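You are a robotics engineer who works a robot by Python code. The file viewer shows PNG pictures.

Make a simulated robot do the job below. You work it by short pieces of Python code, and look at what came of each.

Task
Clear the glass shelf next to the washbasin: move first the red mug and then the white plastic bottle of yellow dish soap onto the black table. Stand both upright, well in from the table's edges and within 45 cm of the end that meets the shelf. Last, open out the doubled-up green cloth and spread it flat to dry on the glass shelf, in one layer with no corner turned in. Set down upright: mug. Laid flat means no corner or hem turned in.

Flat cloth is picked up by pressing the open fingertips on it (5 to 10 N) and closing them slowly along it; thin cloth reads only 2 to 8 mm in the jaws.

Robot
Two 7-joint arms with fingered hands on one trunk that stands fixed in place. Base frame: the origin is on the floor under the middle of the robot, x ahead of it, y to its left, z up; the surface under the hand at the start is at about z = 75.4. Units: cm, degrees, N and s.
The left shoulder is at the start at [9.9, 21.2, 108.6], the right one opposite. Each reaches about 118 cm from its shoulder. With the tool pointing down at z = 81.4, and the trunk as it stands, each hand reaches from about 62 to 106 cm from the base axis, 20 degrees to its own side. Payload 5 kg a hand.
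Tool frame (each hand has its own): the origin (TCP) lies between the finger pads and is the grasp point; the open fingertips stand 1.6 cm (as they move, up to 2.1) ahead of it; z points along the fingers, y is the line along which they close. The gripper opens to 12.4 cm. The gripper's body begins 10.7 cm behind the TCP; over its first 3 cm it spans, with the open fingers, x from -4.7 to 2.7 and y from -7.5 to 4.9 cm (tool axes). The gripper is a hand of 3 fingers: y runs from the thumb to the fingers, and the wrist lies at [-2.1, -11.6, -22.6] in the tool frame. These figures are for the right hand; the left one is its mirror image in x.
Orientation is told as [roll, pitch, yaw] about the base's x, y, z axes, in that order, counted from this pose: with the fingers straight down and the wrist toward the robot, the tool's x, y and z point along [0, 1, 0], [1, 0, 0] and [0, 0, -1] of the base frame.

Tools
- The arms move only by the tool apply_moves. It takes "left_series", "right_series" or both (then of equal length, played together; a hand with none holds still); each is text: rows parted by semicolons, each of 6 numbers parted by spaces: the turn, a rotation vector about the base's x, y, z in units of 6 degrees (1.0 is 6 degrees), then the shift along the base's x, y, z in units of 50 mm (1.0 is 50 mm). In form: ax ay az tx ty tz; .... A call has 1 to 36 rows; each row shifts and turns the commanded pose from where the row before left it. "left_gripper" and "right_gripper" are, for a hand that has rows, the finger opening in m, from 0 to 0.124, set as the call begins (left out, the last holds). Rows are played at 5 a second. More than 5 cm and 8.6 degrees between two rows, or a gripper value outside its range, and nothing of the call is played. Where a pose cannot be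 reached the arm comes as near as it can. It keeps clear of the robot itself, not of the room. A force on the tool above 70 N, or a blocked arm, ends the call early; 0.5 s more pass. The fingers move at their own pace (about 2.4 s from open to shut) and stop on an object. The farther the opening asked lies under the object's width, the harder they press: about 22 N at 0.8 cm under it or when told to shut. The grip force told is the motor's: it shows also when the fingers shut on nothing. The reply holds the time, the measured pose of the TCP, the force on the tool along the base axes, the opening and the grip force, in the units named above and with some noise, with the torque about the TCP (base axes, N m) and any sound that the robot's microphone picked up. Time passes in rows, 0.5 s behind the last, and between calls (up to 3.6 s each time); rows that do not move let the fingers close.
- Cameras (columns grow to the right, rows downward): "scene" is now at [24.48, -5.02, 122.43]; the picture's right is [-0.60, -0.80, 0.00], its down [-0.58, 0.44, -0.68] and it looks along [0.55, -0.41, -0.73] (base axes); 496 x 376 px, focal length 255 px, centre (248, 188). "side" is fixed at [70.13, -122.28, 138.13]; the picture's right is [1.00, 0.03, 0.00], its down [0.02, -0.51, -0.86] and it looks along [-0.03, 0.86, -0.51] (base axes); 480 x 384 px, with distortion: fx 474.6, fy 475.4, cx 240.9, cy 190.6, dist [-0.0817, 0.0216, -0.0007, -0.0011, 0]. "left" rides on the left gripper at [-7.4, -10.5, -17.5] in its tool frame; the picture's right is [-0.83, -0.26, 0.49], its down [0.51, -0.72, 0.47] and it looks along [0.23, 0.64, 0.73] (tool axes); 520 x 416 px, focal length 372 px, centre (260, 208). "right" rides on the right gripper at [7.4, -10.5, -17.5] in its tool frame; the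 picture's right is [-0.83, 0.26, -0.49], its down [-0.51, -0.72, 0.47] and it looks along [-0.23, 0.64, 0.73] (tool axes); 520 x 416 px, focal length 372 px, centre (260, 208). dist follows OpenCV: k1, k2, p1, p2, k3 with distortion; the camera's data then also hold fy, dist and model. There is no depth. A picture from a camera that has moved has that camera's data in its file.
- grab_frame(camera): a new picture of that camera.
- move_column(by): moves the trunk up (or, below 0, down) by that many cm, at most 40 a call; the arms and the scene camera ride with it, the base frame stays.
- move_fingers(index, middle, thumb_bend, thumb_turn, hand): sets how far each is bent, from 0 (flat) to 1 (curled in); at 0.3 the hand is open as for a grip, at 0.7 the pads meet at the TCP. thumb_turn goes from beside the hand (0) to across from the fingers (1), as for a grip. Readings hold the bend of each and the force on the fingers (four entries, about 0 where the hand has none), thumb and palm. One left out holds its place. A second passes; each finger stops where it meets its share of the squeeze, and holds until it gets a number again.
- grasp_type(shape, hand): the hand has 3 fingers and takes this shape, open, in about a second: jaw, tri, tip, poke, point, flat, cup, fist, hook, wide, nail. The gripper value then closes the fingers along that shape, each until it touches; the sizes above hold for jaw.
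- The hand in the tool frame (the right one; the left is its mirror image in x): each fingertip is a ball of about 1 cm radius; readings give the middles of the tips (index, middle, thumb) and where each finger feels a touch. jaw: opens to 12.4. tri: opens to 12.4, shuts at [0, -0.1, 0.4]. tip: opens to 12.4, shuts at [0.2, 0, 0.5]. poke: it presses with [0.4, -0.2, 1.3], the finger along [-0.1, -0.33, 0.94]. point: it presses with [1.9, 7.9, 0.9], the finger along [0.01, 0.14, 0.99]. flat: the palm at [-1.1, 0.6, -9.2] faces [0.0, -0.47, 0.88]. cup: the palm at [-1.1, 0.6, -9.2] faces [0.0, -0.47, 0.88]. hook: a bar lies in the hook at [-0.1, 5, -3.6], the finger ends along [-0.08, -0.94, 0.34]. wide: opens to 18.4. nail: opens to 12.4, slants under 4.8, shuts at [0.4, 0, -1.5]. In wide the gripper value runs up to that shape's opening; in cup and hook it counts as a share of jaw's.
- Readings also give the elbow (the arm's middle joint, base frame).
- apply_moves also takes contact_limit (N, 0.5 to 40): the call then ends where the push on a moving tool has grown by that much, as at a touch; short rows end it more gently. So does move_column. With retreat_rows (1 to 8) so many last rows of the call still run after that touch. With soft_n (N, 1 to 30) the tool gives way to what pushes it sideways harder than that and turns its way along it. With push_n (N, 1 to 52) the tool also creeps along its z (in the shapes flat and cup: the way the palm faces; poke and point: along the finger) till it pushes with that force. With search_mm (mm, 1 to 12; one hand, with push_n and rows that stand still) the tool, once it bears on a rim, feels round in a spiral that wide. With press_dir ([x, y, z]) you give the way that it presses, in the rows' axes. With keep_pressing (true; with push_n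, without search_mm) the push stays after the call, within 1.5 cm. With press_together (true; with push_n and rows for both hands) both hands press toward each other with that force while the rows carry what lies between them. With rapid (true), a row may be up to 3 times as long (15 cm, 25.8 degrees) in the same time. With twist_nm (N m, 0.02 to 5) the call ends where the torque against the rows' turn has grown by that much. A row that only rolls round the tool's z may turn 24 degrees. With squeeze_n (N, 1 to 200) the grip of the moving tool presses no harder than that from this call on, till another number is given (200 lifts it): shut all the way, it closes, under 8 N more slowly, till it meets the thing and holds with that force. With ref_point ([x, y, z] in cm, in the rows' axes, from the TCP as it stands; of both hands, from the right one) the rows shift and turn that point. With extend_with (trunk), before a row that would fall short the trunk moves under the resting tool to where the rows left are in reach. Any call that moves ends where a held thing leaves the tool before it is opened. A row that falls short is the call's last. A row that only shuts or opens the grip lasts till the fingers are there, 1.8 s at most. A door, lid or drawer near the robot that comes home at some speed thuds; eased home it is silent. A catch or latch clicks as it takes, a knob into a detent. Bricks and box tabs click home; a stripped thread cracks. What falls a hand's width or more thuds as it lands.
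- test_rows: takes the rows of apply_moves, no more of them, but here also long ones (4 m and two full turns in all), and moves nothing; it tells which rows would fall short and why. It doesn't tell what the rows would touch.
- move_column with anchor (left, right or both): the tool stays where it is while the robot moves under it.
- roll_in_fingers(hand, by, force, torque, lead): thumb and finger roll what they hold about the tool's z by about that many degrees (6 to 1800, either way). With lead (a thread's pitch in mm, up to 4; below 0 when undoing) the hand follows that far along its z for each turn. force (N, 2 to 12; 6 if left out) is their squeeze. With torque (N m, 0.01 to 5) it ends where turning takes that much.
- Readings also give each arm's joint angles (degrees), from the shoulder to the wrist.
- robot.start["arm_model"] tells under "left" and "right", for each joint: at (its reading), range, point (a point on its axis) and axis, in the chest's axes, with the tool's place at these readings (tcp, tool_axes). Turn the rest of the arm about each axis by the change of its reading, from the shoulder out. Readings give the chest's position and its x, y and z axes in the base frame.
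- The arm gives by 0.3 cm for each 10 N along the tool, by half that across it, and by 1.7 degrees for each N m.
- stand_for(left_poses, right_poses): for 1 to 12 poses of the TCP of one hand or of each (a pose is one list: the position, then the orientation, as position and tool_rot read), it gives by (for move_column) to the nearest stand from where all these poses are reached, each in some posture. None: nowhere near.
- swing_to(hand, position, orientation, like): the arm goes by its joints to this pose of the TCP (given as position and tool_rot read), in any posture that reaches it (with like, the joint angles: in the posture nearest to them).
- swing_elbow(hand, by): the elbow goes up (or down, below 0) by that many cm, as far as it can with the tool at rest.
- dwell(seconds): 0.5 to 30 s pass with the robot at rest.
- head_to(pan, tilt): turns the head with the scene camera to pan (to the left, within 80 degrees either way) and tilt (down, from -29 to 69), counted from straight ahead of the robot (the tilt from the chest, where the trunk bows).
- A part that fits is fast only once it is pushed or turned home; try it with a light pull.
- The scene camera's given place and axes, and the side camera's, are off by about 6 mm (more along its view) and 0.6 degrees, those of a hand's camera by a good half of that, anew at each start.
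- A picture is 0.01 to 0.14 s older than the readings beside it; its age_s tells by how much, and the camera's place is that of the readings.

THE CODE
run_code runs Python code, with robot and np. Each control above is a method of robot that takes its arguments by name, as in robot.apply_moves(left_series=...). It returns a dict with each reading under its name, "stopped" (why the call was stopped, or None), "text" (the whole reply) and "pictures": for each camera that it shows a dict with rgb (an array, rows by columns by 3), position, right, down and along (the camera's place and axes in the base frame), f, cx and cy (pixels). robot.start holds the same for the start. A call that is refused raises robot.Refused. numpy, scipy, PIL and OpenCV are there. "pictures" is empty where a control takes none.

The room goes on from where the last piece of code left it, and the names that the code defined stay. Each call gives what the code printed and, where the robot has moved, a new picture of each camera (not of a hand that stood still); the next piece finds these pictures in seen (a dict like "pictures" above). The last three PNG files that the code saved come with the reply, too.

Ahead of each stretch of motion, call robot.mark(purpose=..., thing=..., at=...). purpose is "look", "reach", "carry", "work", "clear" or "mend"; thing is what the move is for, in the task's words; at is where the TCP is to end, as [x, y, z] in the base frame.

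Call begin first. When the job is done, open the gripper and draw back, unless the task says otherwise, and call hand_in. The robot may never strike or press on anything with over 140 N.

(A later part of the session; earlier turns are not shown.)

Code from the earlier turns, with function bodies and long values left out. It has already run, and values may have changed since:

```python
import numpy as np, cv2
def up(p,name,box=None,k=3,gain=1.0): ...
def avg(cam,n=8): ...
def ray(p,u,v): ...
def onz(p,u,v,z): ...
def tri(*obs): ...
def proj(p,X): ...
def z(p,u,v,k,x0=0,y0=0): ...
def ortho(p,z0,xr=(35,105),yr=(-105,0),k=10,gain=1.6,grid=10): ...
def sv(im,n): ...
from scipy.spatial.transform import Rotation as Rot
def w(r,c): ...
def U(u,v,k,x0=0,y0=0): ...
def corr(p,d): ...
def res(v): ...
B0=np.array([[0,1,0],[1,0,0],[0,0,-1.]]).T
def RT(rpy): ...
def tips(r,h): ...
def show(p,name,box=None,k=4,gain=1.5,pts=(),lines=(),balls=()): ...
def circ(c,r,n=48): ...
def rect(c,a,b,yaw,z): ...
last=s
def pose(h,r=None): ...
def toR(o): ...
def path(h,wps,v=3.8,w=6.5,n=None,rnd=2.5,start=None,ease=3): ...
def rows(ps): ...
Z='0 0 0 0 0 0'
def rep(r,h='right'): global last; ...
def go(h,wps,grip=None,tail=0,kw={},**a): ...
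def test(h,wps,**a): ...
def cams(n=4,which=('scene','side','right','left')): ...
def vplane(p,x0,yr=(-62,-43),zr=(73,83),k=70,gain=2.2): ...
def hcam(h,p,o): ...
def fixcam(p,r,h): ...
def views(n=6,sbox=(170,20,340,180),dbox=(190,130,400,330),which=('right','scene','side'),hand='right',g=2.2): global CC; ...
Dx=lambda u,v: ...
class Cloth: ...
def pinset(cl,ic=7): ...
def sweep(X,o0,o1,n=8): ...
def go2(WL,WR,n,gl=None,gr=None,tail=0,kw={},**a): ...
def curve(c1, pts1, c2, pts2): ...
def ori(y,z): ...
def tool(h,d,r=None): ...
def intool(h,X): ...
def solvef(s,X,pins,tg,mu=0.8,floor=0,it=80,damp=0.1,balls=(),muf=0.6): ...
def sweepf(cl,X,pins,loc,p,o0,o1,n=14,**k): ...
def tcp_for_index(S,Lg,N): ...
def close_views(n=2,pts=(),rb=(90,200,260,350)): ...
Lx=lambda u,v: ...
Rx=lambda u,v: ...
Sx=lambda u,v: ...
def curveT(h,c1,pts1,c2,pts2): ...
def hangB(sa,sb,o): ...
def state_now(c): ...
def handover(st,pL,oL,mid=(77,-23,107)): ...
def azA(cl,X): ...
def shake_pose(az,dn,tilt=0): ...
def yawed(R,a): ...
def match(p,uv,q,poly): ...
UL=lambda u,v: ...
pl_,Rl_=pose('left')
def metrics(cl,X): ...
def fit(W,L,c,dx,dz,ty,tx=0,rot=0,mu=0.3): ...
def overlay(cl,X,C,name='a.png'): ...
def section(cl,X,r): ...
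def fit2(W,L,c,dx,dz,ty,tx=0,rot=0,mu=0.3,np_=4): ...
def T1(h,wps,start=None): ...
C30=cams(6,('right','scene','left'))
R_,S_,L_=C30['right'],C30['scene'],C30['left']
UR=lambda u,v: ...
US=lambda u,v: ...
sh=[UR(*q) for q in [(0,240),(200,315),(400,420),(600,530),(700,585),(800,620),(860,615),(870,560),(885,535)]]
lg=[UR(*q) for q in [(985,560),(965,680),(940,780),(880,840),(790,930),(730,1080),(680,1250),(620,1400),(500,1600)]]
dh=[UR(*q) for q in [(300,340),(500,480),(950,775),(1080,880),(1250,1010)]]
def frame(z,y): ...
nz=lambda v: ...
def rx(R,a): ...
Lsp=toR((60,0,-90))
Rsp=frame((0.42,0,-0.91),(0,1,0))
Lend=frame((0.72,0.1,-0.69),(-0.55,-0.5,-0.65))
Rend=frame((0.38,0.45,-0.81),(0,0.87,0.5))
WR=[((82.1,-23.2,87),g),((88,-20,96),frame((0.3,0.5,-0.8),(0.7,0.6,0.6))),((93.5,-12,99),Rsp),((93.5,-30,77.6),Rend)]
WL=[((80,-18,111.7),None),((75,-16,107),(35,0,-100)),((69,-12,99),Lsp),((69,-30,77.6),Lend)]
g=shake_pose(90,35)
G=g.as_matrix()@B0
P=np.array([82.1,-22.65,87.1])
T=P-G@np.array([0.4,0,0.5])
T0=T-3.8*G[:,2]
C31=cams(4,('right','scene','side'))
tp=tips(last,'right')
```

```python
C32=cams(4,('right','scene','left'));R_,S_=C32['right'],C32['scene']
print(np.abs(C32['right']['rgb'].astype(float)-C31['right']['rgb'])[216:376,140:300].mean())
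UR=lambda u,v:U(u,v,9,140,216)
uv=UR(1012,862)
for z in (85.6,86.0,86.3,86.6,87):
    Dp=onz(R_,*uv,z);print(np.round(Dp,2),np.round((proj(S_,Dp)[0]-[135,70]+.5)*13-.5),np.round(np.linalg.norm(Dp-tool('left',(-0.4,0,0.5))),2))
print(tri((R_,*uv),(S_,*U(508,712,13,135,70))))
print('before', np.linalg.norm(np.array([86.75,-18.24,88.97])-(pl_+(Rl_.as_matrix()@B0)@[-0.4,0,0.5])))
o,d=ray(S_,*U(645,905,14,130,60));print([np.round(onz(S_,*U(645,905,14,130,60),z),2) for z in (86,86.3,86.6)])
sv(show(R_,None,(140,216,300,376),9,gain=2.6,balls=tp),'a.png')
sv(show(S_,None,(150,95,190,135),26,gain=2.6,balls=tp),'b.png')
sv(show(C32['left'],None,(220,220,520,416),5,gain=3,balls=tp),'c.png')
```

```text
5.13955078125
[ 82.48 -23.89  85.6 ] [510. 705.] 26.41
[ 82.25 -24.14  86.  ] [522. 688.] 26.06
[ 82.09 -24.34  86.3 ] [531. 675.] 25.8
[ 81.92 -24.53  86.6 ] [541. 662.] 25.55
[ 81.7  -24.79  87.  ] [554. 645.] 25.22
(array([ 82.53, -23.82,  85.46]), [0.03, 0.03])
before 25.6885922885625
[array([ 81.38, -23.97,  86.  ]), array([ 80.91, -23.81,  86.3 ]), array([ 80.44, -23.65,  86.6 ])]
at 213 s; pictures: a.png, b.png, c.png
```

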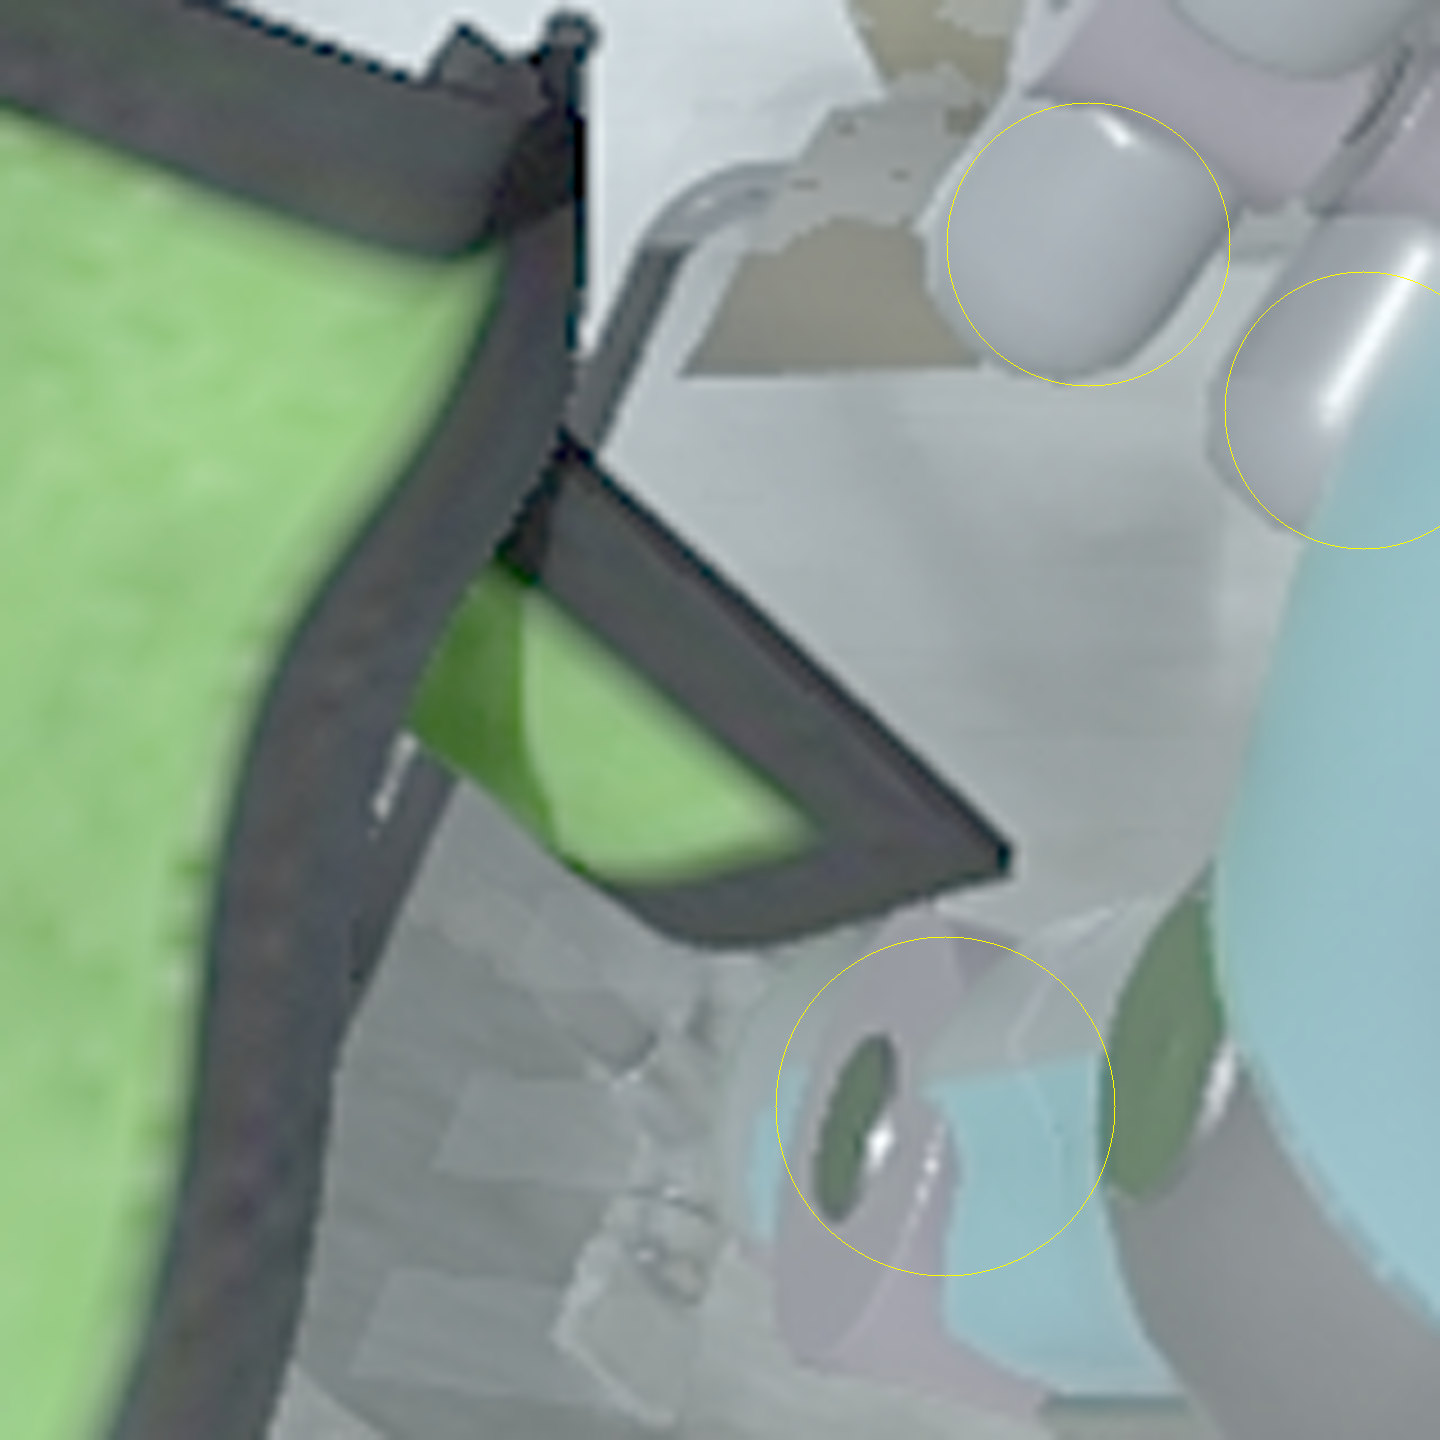

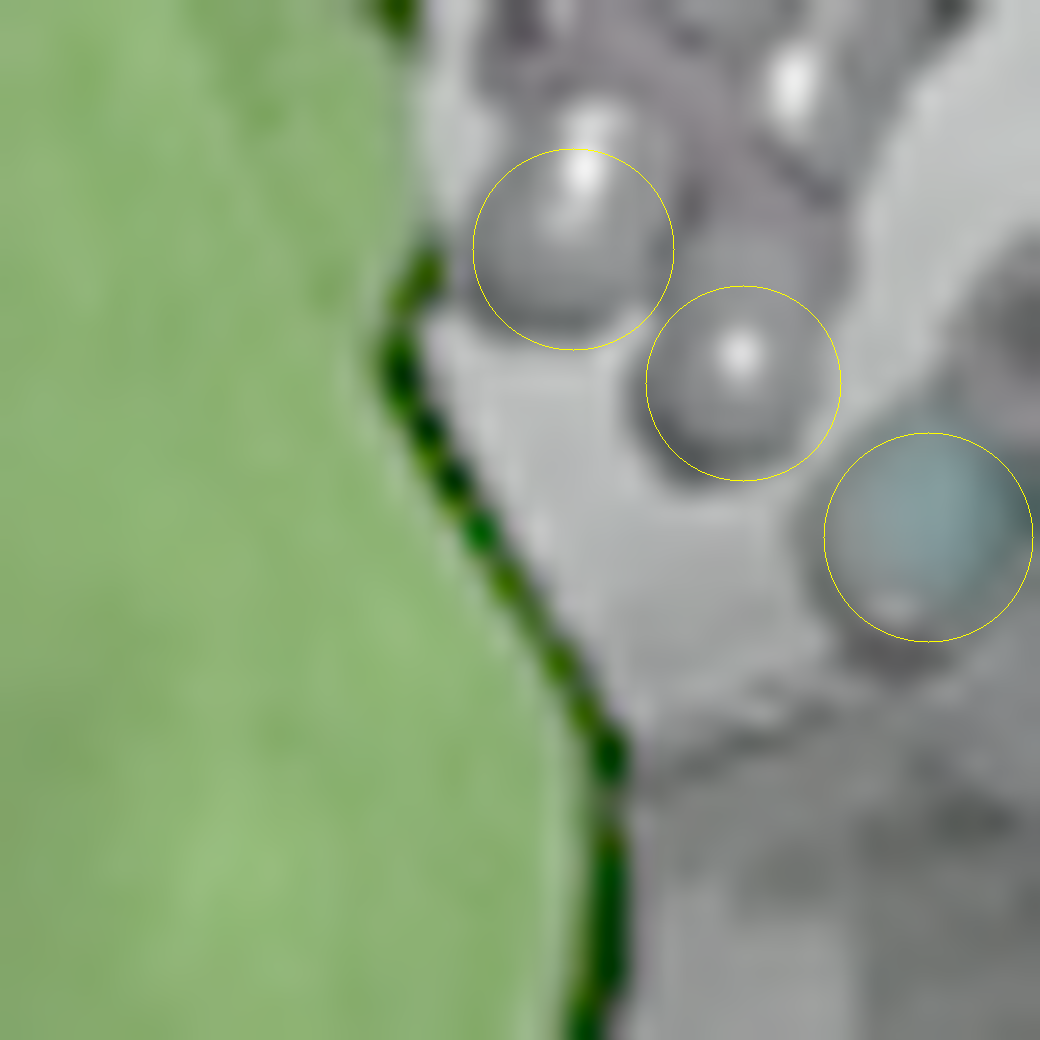

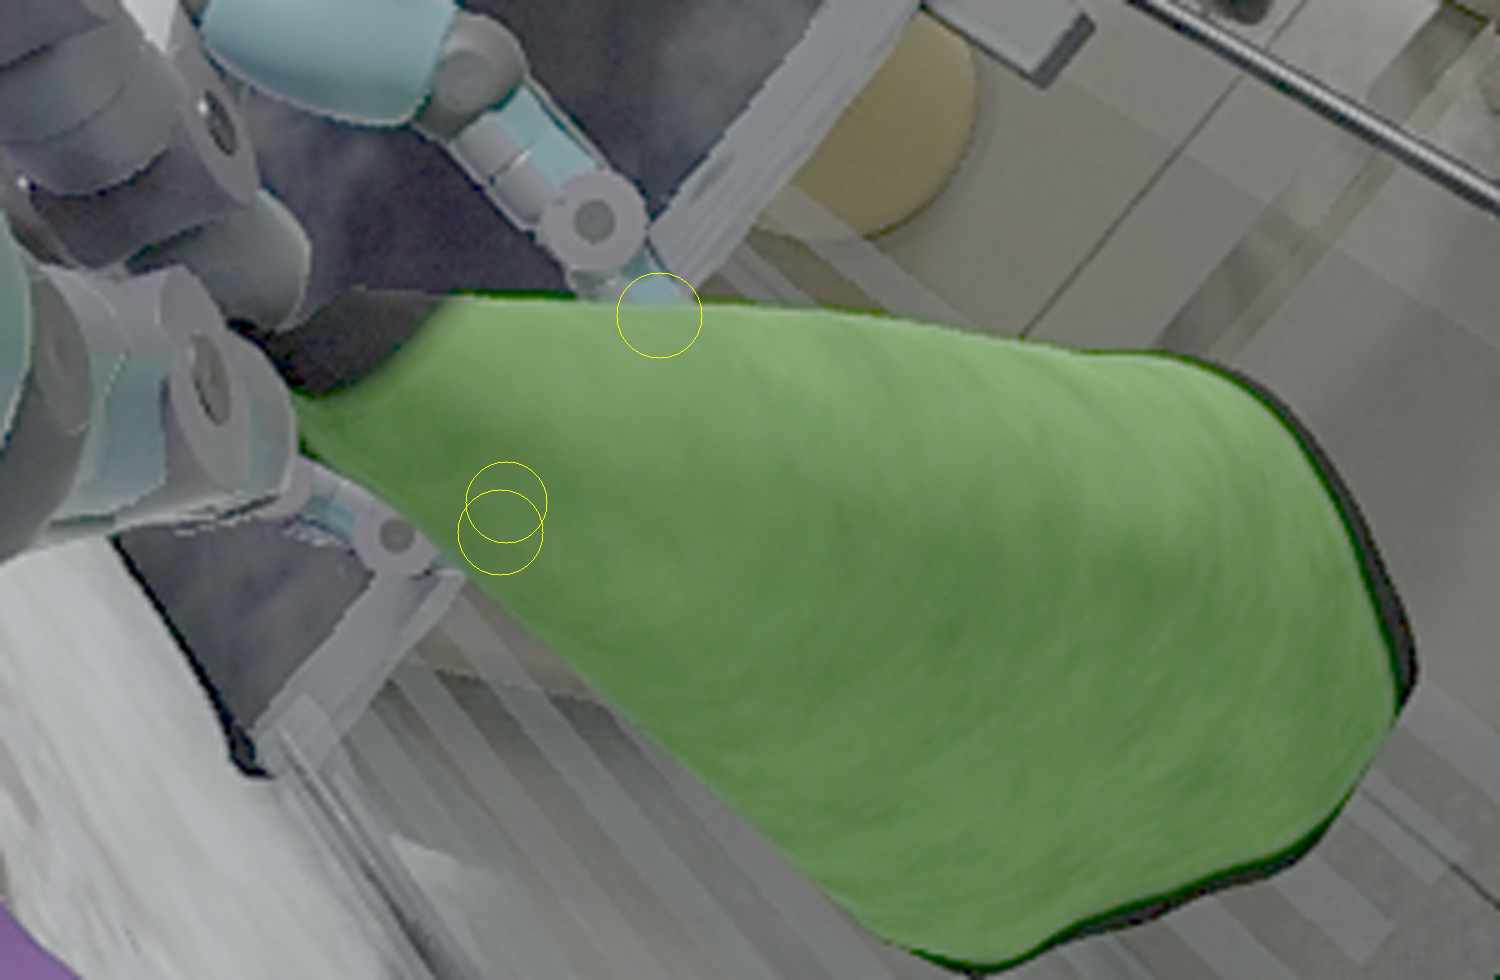

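```python
Dp=np.array([82.5,-23.85,85.55])
m,e,_=match(S_,U(425,560,13,135,70),R_,[UR(1005,850),UR(580,445),UR(400,275)]);print(m,e,_)
o=R_['position'];r1=ray(R_,*UR(1008,852))[1];r2=ray(R_,*UR(590,455))[1];r3=ray(R_,*UR(1010,872))[1];r4=ray(R_,*UR(760,942))[1]
n1=nz(np.cross(r1,r2));n2=nz(np.cross(r3,r4))
for ly in (0.08,0.13,0.18,0.23):
    lx=-(n1[1]*ly+n1[2]*1)/n1[0];l=nz([lx,ly,1]);s_=nz(np.cross(n2,l));s_*=np.sign(s_[1]);n=np.cross(l,s_)
    d=ray(R_,*UR(818,835))[1];Gc=o+d*((Dp-o)@n)/(d@n)
    print(l.round(2),s_.round(2),'az',round(np.degrees(np.arctan2(s_[1],s_[0]))),Gc.round(2),((Gc-Dp)@l).round(2),((Gc-Dp)@s_).round(2))
```

```text
[ 82.7  -23.02  89.03] 0.01 0.69
[-0.06  0.08  0.99] [-0.26  0.96 -0.09] az 105 [ 82.16 -22.74  86.44] 1.0 1.07
[-0.03  0.13  0.99] [-0.23  0.96 -0.13] az 103 [ 82.22 -22.66  86.34] 0.94 1.11
[0.01 0.18 0.98] [-0.2   0.97 -0.17] az 101 [ 82.28 -22.58  86.24] 0.9 1.15
[0.04 0.22 0.97] [-0.16  0.96 -0.21] az 100 [ 82.34 -22.51  86.13] 0.86 1.19
at 213 s; pictures: none, as the robot has not moved
```

```python
g=shake_pose(96,35);G=g.as_matrix()@B0
l=nz([0,0.2,0.98]);s_=nz([-0.19,0.96,-0.19]);P=Dp+1.3*l+1.3*s_;T=P-G@np.array([0.4,0,0.5]);print(P,T)
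robot.mark(purpose='reach',thing='green cloth',at=T.round(1).tolist())
go('right',[(T,g)],grip=0.028,v=1.4,ease=2,tail=1)
C33=cams(3,('right','scene'));tp=tips(last,'right');print(tp.round(2))
pc=tool('right',(0.4,0,0.5))
sv(show(C33['right'],None,(160,216,320,376),8,gain=2.6,balls=tp,pts=[pc,Dp]),'a.png')
sv(show(C33['scene'],None,(140,80,200,140),17,gain=2.6,balls=tp,pts=[pc,Dp]),'b.png')
```

```text
[ 82.25223072 -22.3381651   86.575976  ] [ 82.3190251  -22.97367115  86.5351034 ]
t 214.5 stopped None {'position': [82.42, -23.02, 86.74], 'tool_rot': [55.1, 0.0, 6.2], 'force': [0.0, -0.2, -0.4], 'torque': [-0.01, 0.02, 0.01], 'grip_width': 2.87, 'finger_force': 0.0, 'finger forces': [0.1, 0.0, 0.0, 0.0, 0.0, 0.0], 'joint angles': [104.6, 63.6, -73.6, 94.3, 121.0, -33.8, 20.1], 'elbow': [33.05, -62.29, 100.11]}
[[ 84.61 -21.92  87.07]
 [ 84.85 -23.26  85.19]
 [ 79.85 -23.03  86.59]]
at 215 s; pictures: scene, right, side, a.png, b.png
```

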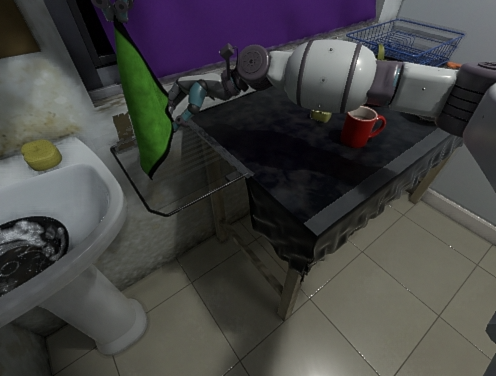

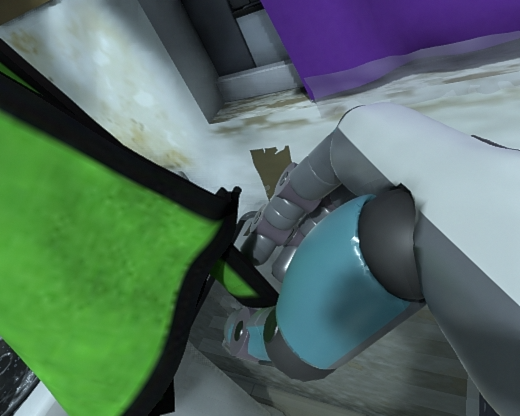

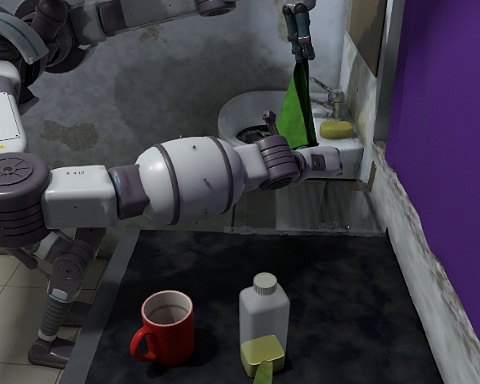

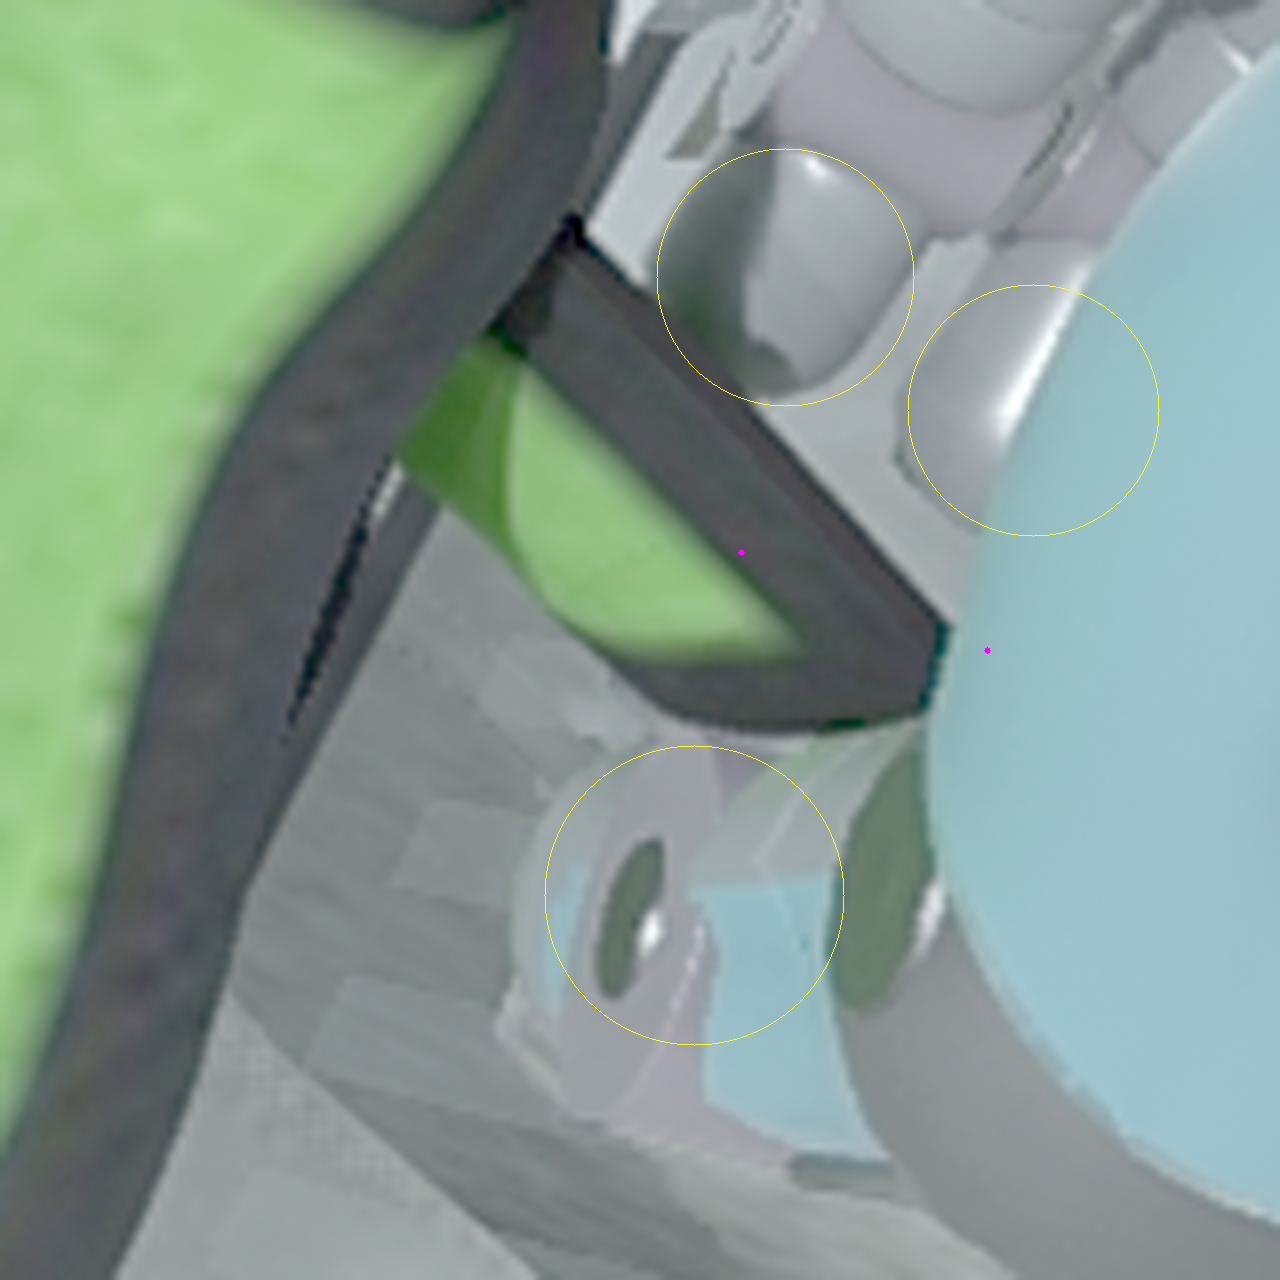

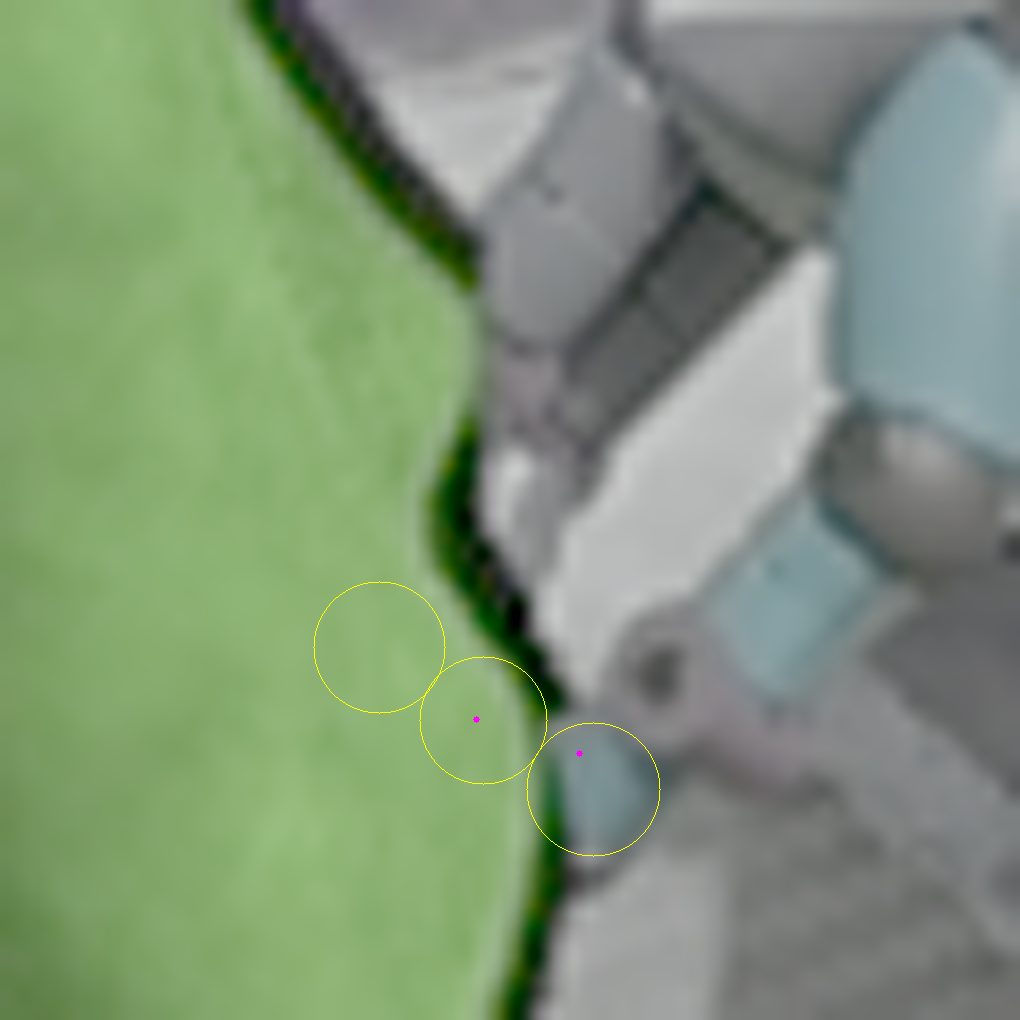

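```python
robot.mark(purpose='reach',thing='green cloth',at=[82.3,-22.6,86.5])
rep(robot.apply_moves(right_series='0 0 0 -0.02 0.08 -0.04'+('; '+Z)*5,right_gripper=0.0,squeeze_n=12),'right')
C34=cams(3,('right','scene'));tp=tips(last,'right');print(tp.round(2),last['right_fingertips'])
pc=tool('right',(0.4,0,0.5))
sv(show(C34['right'],None,(160,216,320,376),8,gain=2.6,balls=tp,pts=[pc]),'a.png')
sv(show(C34['scene'],None,(140,80,200,140),17,gain=2.6,balls=tp,pts=[pc]),'b.png')
print(np.linalg.norm(pc-tool('left',(-0.4,0,0.5))))
```

```text
t 216.5 stopped None {'position': [82.33, -22.62, 86.52], 'tool_rot': [55.1, -0.1, 6.2], 'force': [0.4, -0.8, 0.0], 'torque': [0.01, 0.01, 0.0], 'grip_width': 0.03, 'finger_force': 2.8, 'finger forces': [0.1, 0.0, 0.0, 0.0, 0.1, 0.1], 'joint angles': [104.5, 63.5, -73.7, 94.7, 120.5, -33.3, 20.6], 'elbow': [33.06, -62.6, 100.01]}
[[ 83.08 -21.62  86.8 ]
 [ 82.78 -22.95  84.88]
 [ 81.13 -22.39  86.18]] [[0.75, 0.85, 0.59], [-1.56, 0.41, 0.63], [-0.07, -1.17, 0.49]]
25.078816048062578
at 218 s; pictures: scene, right, side, a.png, b.png
```

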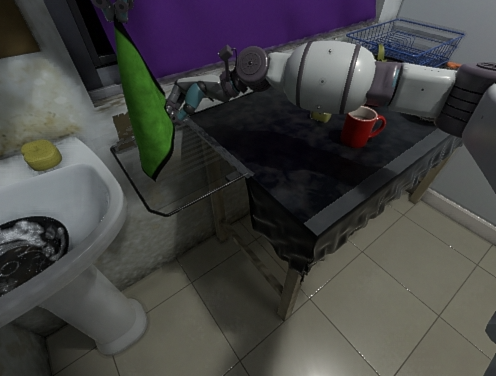

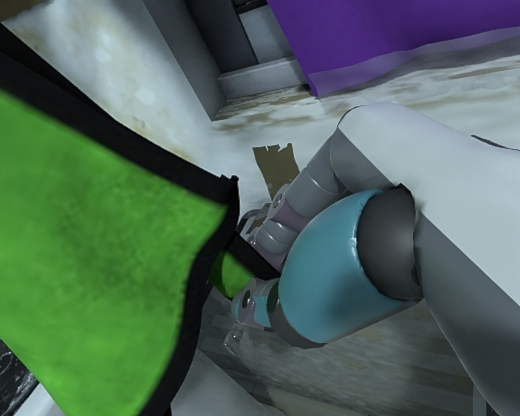

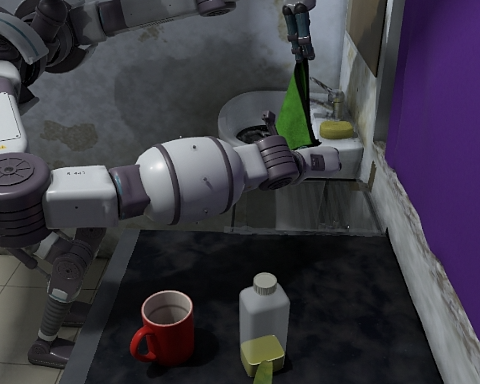

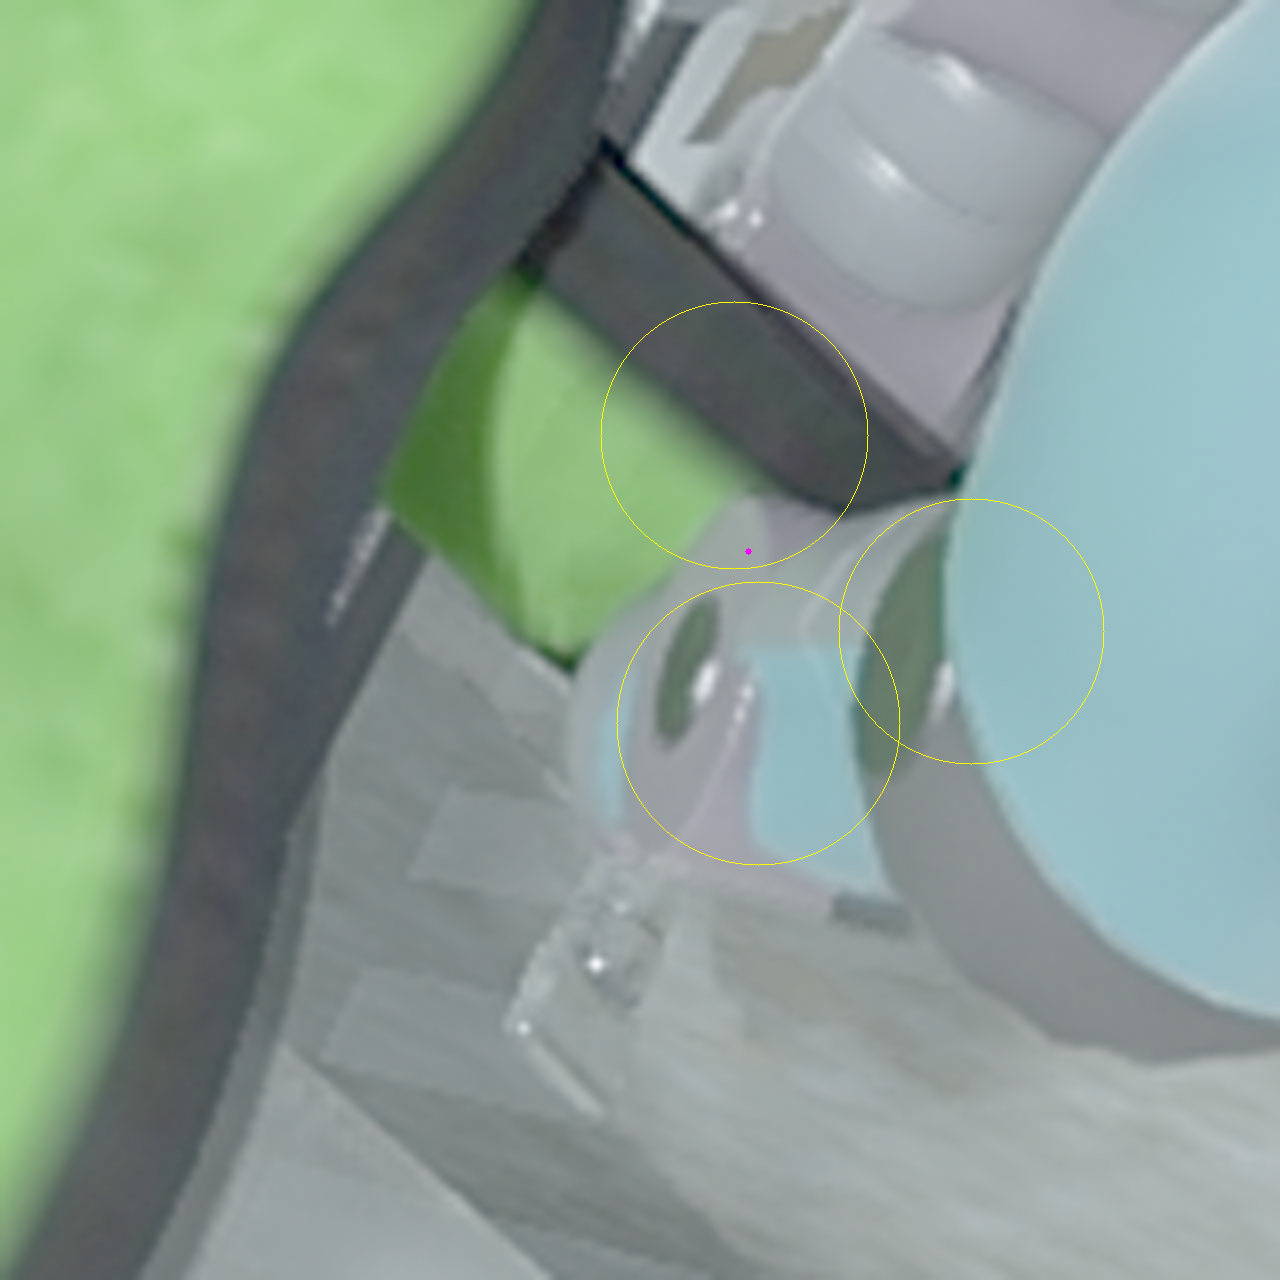

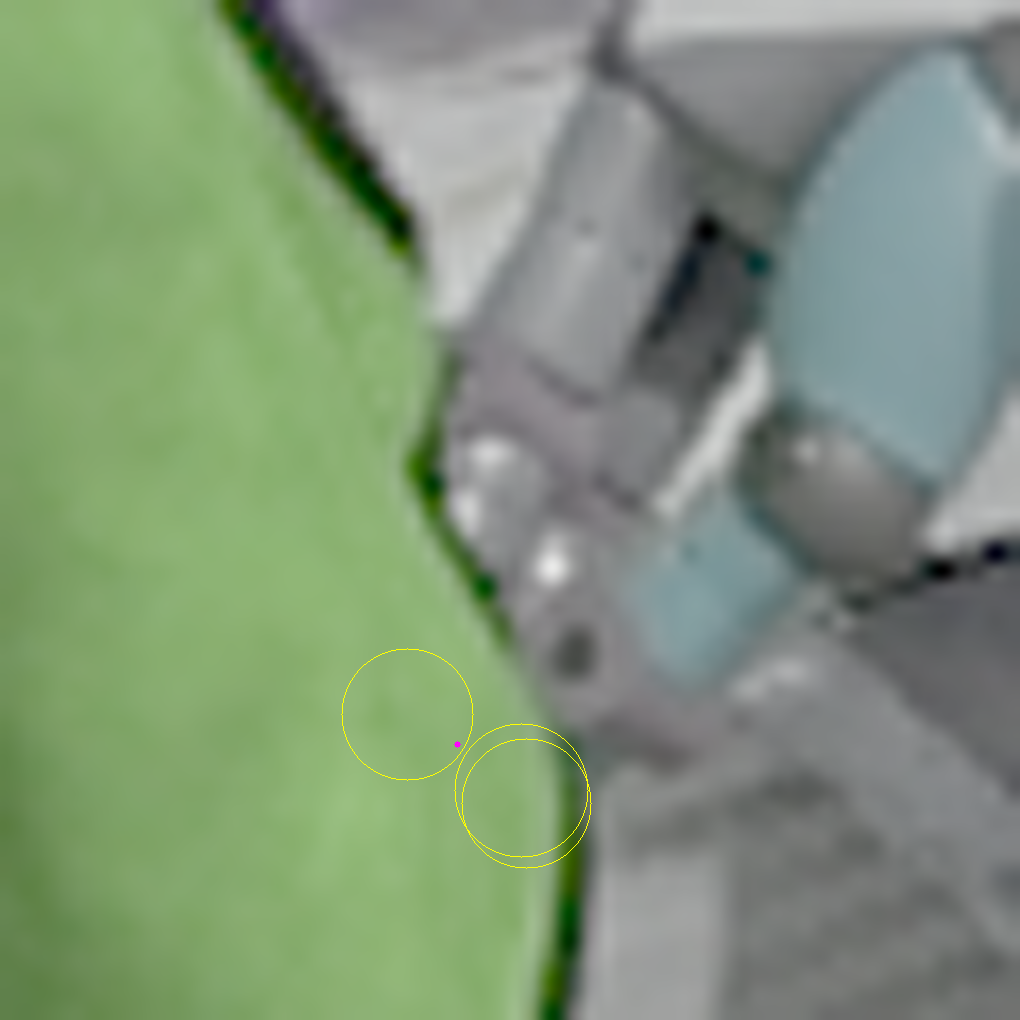

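```python
from scipy.spatial.transform import Slerp
oL=np.array([-0.4,0,0.5]);oR=np.array([0.4,0,0.5])
pL,RL=pose('left');pR,RR=pose('right');cL=tool('left',oL);cR=tool('right',oR)
v0=cR-cL;L0=np.linalg.norm(v0);u0=v0/L0;u1=np.array([1.,0,0]);q=np.cross(u0,u1);q=nz(q)*np.arccos(u0@u1)
Q1=Rot.from_rotvec(q)
best=min(np.arange(-180,180,0.5),key=lambda a:-((Q1*Rot.from_rotvec(u0*np.radians(a))*RR).as_matrix()@B0)[1,1]);print('twist',best)
n=30;i=np.arange(n)+.5;vel=np.minimum(1,np.minimum(i,n-i)/6);taus=np.r_[0,np.cumsum(vel)/vel.sum()]
sl=Slerp([0,1],Rot.concatenate([RL,toR((60,0,-90))]));m0=(cL+cR)/2;PLs=[];PRs=[]
for t in taus:
    Qt=Rot.from_rotvec(q*t);Ln=L0+(24.3-L0)*t-0.9*np.sin(np.pi*t)**0.8 if 0<t<1 else (L0 if t==0 else 24.3)
    v=Qt.apply(u0)*Ln;m=m0*(1-t)+np.array([81.2,-10.8,0])*t
    d=m+v/2;d[2]=cR[2]+(99.5-cR[2])*np.sin(np.pi*t/2);b=d-v
    Rr=Qt*Rot.from_rotvec(u0*np.radians(best)*t)*RR;Rl=sl(min(t,1))
    PLs.append((b-(Rl.as_matrix()@B0)@oL,Rl));PRs.append((d-(Rr.as_matrix()@B0)@oR,Rr))
for k in range(0,n+1,5): print(PLs[k][0].round(1),PRs[k][0].round(1),np.round((PRs[k][1].as_matrix()@B0)[:,2],2),'wristR',(PRs[k][0]+(PRs[k][1].as_matrix()@B0)@[-2.1,-11.6,-22.6]).round(0),'wristL',(PLs[k][0]+(PLs[k][1].as_matrix()@B0)@[2.1,-11.6,-22.6]).round(0))
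r=robot.test_rows(left_series=rows(PLs),right_series=rows(PRs));print(r['text'][:400])
```

```text
twist -74.5
[ 80.1 -18.  111.7] [ 82.3 -22.6  86.5] [-0.09  0.82 -0.57] wristR [ 73. -43.  98.] wristL [ 82.  -6. 134.]
[ 78.5 -17.2 112.6] [ 84.  -21.7  88.3] [-0.13  0.79 -0.6 ] wristR [ 76. -44.  99.] wristL [ 79.  -5. 135.]
[ 75.2 -15.6 113.4] [ 87.5 -19.5  92.4] [-0.18  0.68 -0.71] wristR [ 83. -42. 104.] wristL [ 71.  -3. 135.]
[ 72.3 -14.1 112.1] [ 90.3 -17.1  96. ] [-0.12  0.5  -0.86] wristR [ 89. -38. 110.] wristL [ 63.  -1. 132.]
[ 70.3 -12.7 108.6] [ 92.3 -14.5  98.6] [ 0.05  0.29 -0.96] wristR [ 90. -32. 117.] wristL [ 57.  -0. 126.]
[ 69.1 -11.3 103. ] [ 93.3 -11.9 100. ] [ 0.3   0.06 -0.95] wristR [ 87. -25. 121.] wristL [ 52.   1. 118.]
[ 68.8 -10.8 100.1] [ 93.5 -10.8 100.1] [ 0.42 -0.03 -0.91] wristR [ 85. -22. 122.] wristL [ 50.   1. 113.]
every row is in reach
left fingertips at the last pose, as now bent (base frame): [[68.7, -11.6, 99.0], [69.7, -11.2, 101.2], [69.1, -9.9, 99.9]]
right fingertips at the last pose, as now bent (base frame): [[93.0, -9.9, 99.2], [95.1, -10.6, 100.3], [93.5, -11.9, 99.7]]
at 218 s; pictures: scene, side
```

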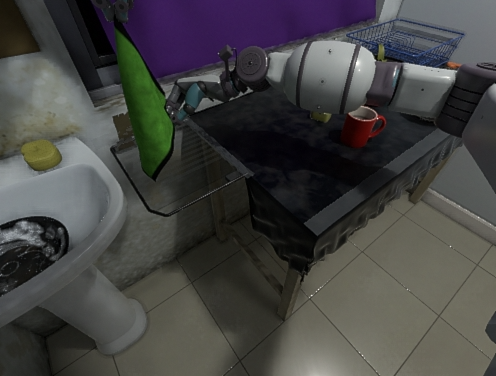

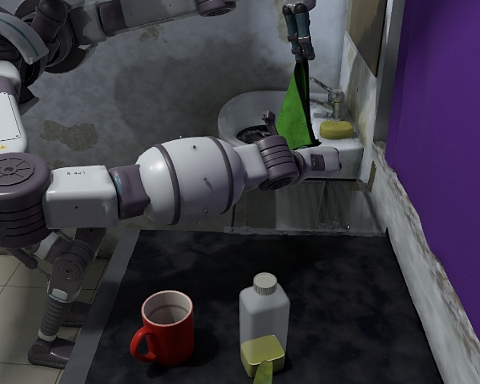

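```python
off=lambda t:np.array([-2*np.sin(np.pi*t),0,0])
PL2=[(p+off(t),R) for (p,R),t in zip(PLs,taus)];PR2=[(p+off(t),R) for (p,R),t in zip(PRs,taus)]
robot.mark(purpose='work',thing='green cloth',at=PR2[-1][0].round(1).tolist())
r=robot.apply_moves(left_series=rows(PL2)+('; '+Z)*2,right_series=rows(PR2)+('; '+Z)*2);rep(r,'left');rep(r,'right')
print(np.linalg.norm(tool('left',oL)-tool('right',oR)))
```

```text
t 223.3 stopped stopped in row 20 (left hand): the arm was blocked (forearm on something outside); the commanded pose is now the measured one {'position': [69.01, -15.09, 109.8], 'tool_rot': [40.3, 2.3, -97.9], 'force': [-0.4, 0.7, -0.2], 'torque': [0.01, -0.04, 0.03], 'grip_width': 0.0, 'finger_force': 11.6, 'finger forces': [0.1, 0.1, 0.0, 0.1, 0.0, 0.0], 'joint angles': [139.9, 28.0, -78.8, 112.8, 79.4, -58.3, -19.3], 'elbow': [52.54, 40.43, 119.43]}
t 223.3 stopped stopped in row 20 (left hand): the arm was blocked (forearm on something outside); the commanded pose is now the measured one {'position': [89.83, -15.8, 97.45], 'tool_rot': [11.3, -19.8, 65.0], 'force': [-0.6, -0.5, -0.3], 'torque': [0.05, 0.01, 0.01], 'grip_width': 0.03, 'finger_force': 11.6, 'finger forces': [0.1, 0.0, 0.1, 0.1, 0.1, 0.0], 'joint angles': [116.0, 41.2, -63.5, 70.5, 120.2, -67.7, -40.4], 'elbow': [47.95, -50.3, 103.06]}
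23.7320982806508
at 224 s; hardest press of base, trunk or arm so far: 74 N; pictures: scene, right, left, side
```

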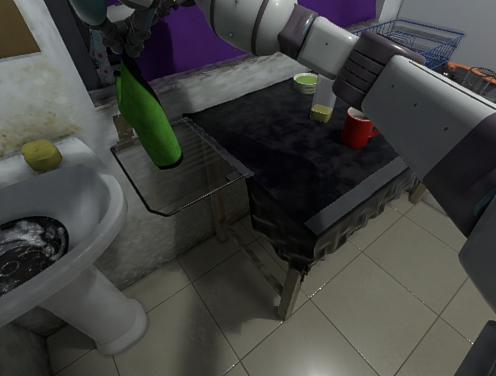

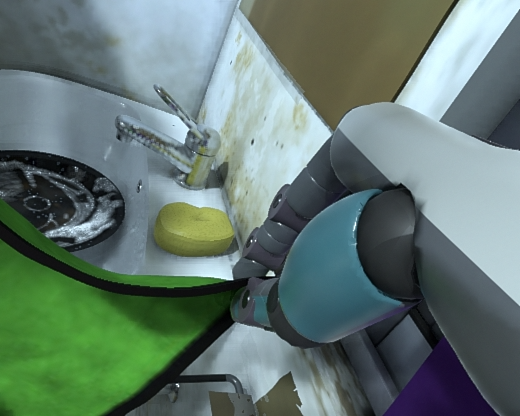

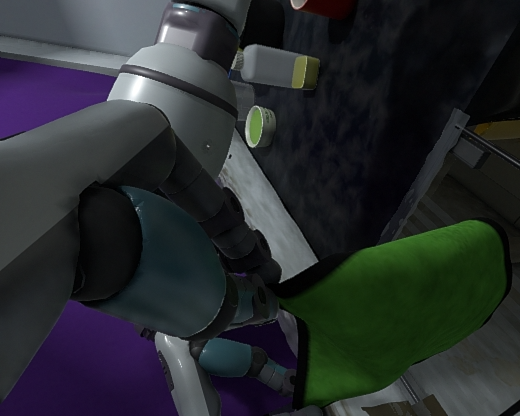

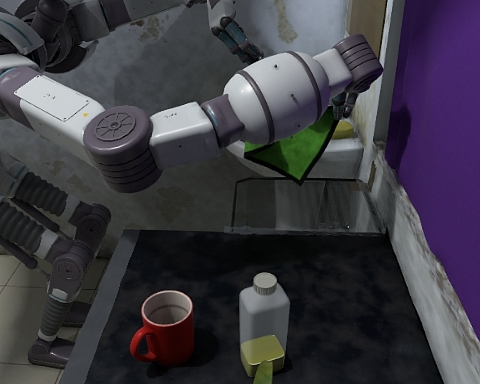

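```python
print(last['text'][:600])
print({k:last[k] for k in ('chest position','chest axes','trunk travel left (down, up)')})
C35=cams(4);R_=C35['right']
def onx(p,u,v,x):
    o,d=ray(p,u,v);return o+d*(x-o[0])/d[0]
print('corner',[onx(R_,u,v,100).round(1) for u,v in((238,5),(218,60),(198,118))])
sv(show(R_,None,None,2.6,gain=2.0),'a.png');sv(show(C35['side'],None,None,2.6,gain=2.0),'b.png')
AM=robot.start['arm_model']
def fk(h,q,r=None):
    r=r or last;m=AM[h];Rm=np.eye(3);t=np.zeros(3);pts=[]
    for a,p,ax,qq in zip(m['at'],m['point'],m['axis'],q):
        p=np.array(p);pts.append(Rm@p+t);J=Rot.from_rotvec(nz(ax)*np.radians(qq-a)).as_matrix();t=t+Rm@(p-J@p);Rm=Rm@J
    Ch=np.array(r['chest axes']).T;c=np.array(r['chest position'])
    return np.array(pts+[Rm@np.array(m['tcp'])+t])@Ch.T+c,Ch@Rm@np.array(m['tool_axes']).T
for h in('left','right'):
    pts,Rt=fk(h,last[h+'_joint angles']);print(h,pts.round(1),np.abs(Rt-RT(last[h+'_tool_rot'])).max())
```

```text
t: 223.3
left_position: [69.01, -15.09, 109.8]
left_tool_rot: [40.3, 2.3, -97.9]
left_force: [-0.4, 0.7, -0.2]
left_torque: [0.01, -0.04, 0.03]
left_grip_width: 0.0
left_finger_force: 11.6
left_shape: jaw
left_bend: [0.67, 0.71, 0.7, 1.0]
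left_finger forces: [0.1, 0.1, 0.0, 0.1, 0.0, 0.0]
left_fingertips: [[-0.97, 0.83, 0.57], [1.49, 0.38, 0.35], [-0.02, -0.93, 0.49]]
left_joint angles: [139.9, 28.0, -78.8, 112.8, 79.4, -58.3, -19.3]
left_elbow: [52.54, 40.43, 119.43]
right_position: [89.83, -15.8, 97.45]
right_tool_rot: [11.3, -19.8, 65.0]
right_force: [-0.6, -0.5, -0.3]
right_torque: [0.05, 
{'chest position': [8.42, -0.17, 109.52], 'chest axes': [[0.8054, 0.0005, -0.5927], [-0.0001, 1.0, 0.0007], [0.5927, -0.0006, 0.8054]], 'trunk travel left (down, up)': [-27.2, 29.2]}
corner [array([100. ,  46.8, 104.8]), array([100. ,  47.2,  94.2]), array([100. ,  46.9,  81.3])]
left [[ 10.   12.6 108.3]
 [ 10.   21.  108.3]
 [ 22.3  27.7 111.3]
 [ 52.5  40.3 119.3]
 [ 56.5  26.8 123.1]
 [ 57.6  -2.6 128.9]
 [ 60.   -6.1 125.5]
 [ 69.  -15.1 109.9]] 0.0028181114587213507
right [[ 10.  -13.  108.3]
 [ 10.  -21.3 108.3]
 [ 20.7 -30.8 106.4]
 [ 47.8 -50.4 103. ]
 [ 61.8 -47.6 106. ]
 [ 87.9 -35.2 114.1]
 [ 89.1 -30.7 111.1]
 [ 89.7 -15.9  97.6]] 0.0010022486247882045
at 231 s; hardest press of base, trunk or arm so far: 74 N; pictures: a.png, b.png
```

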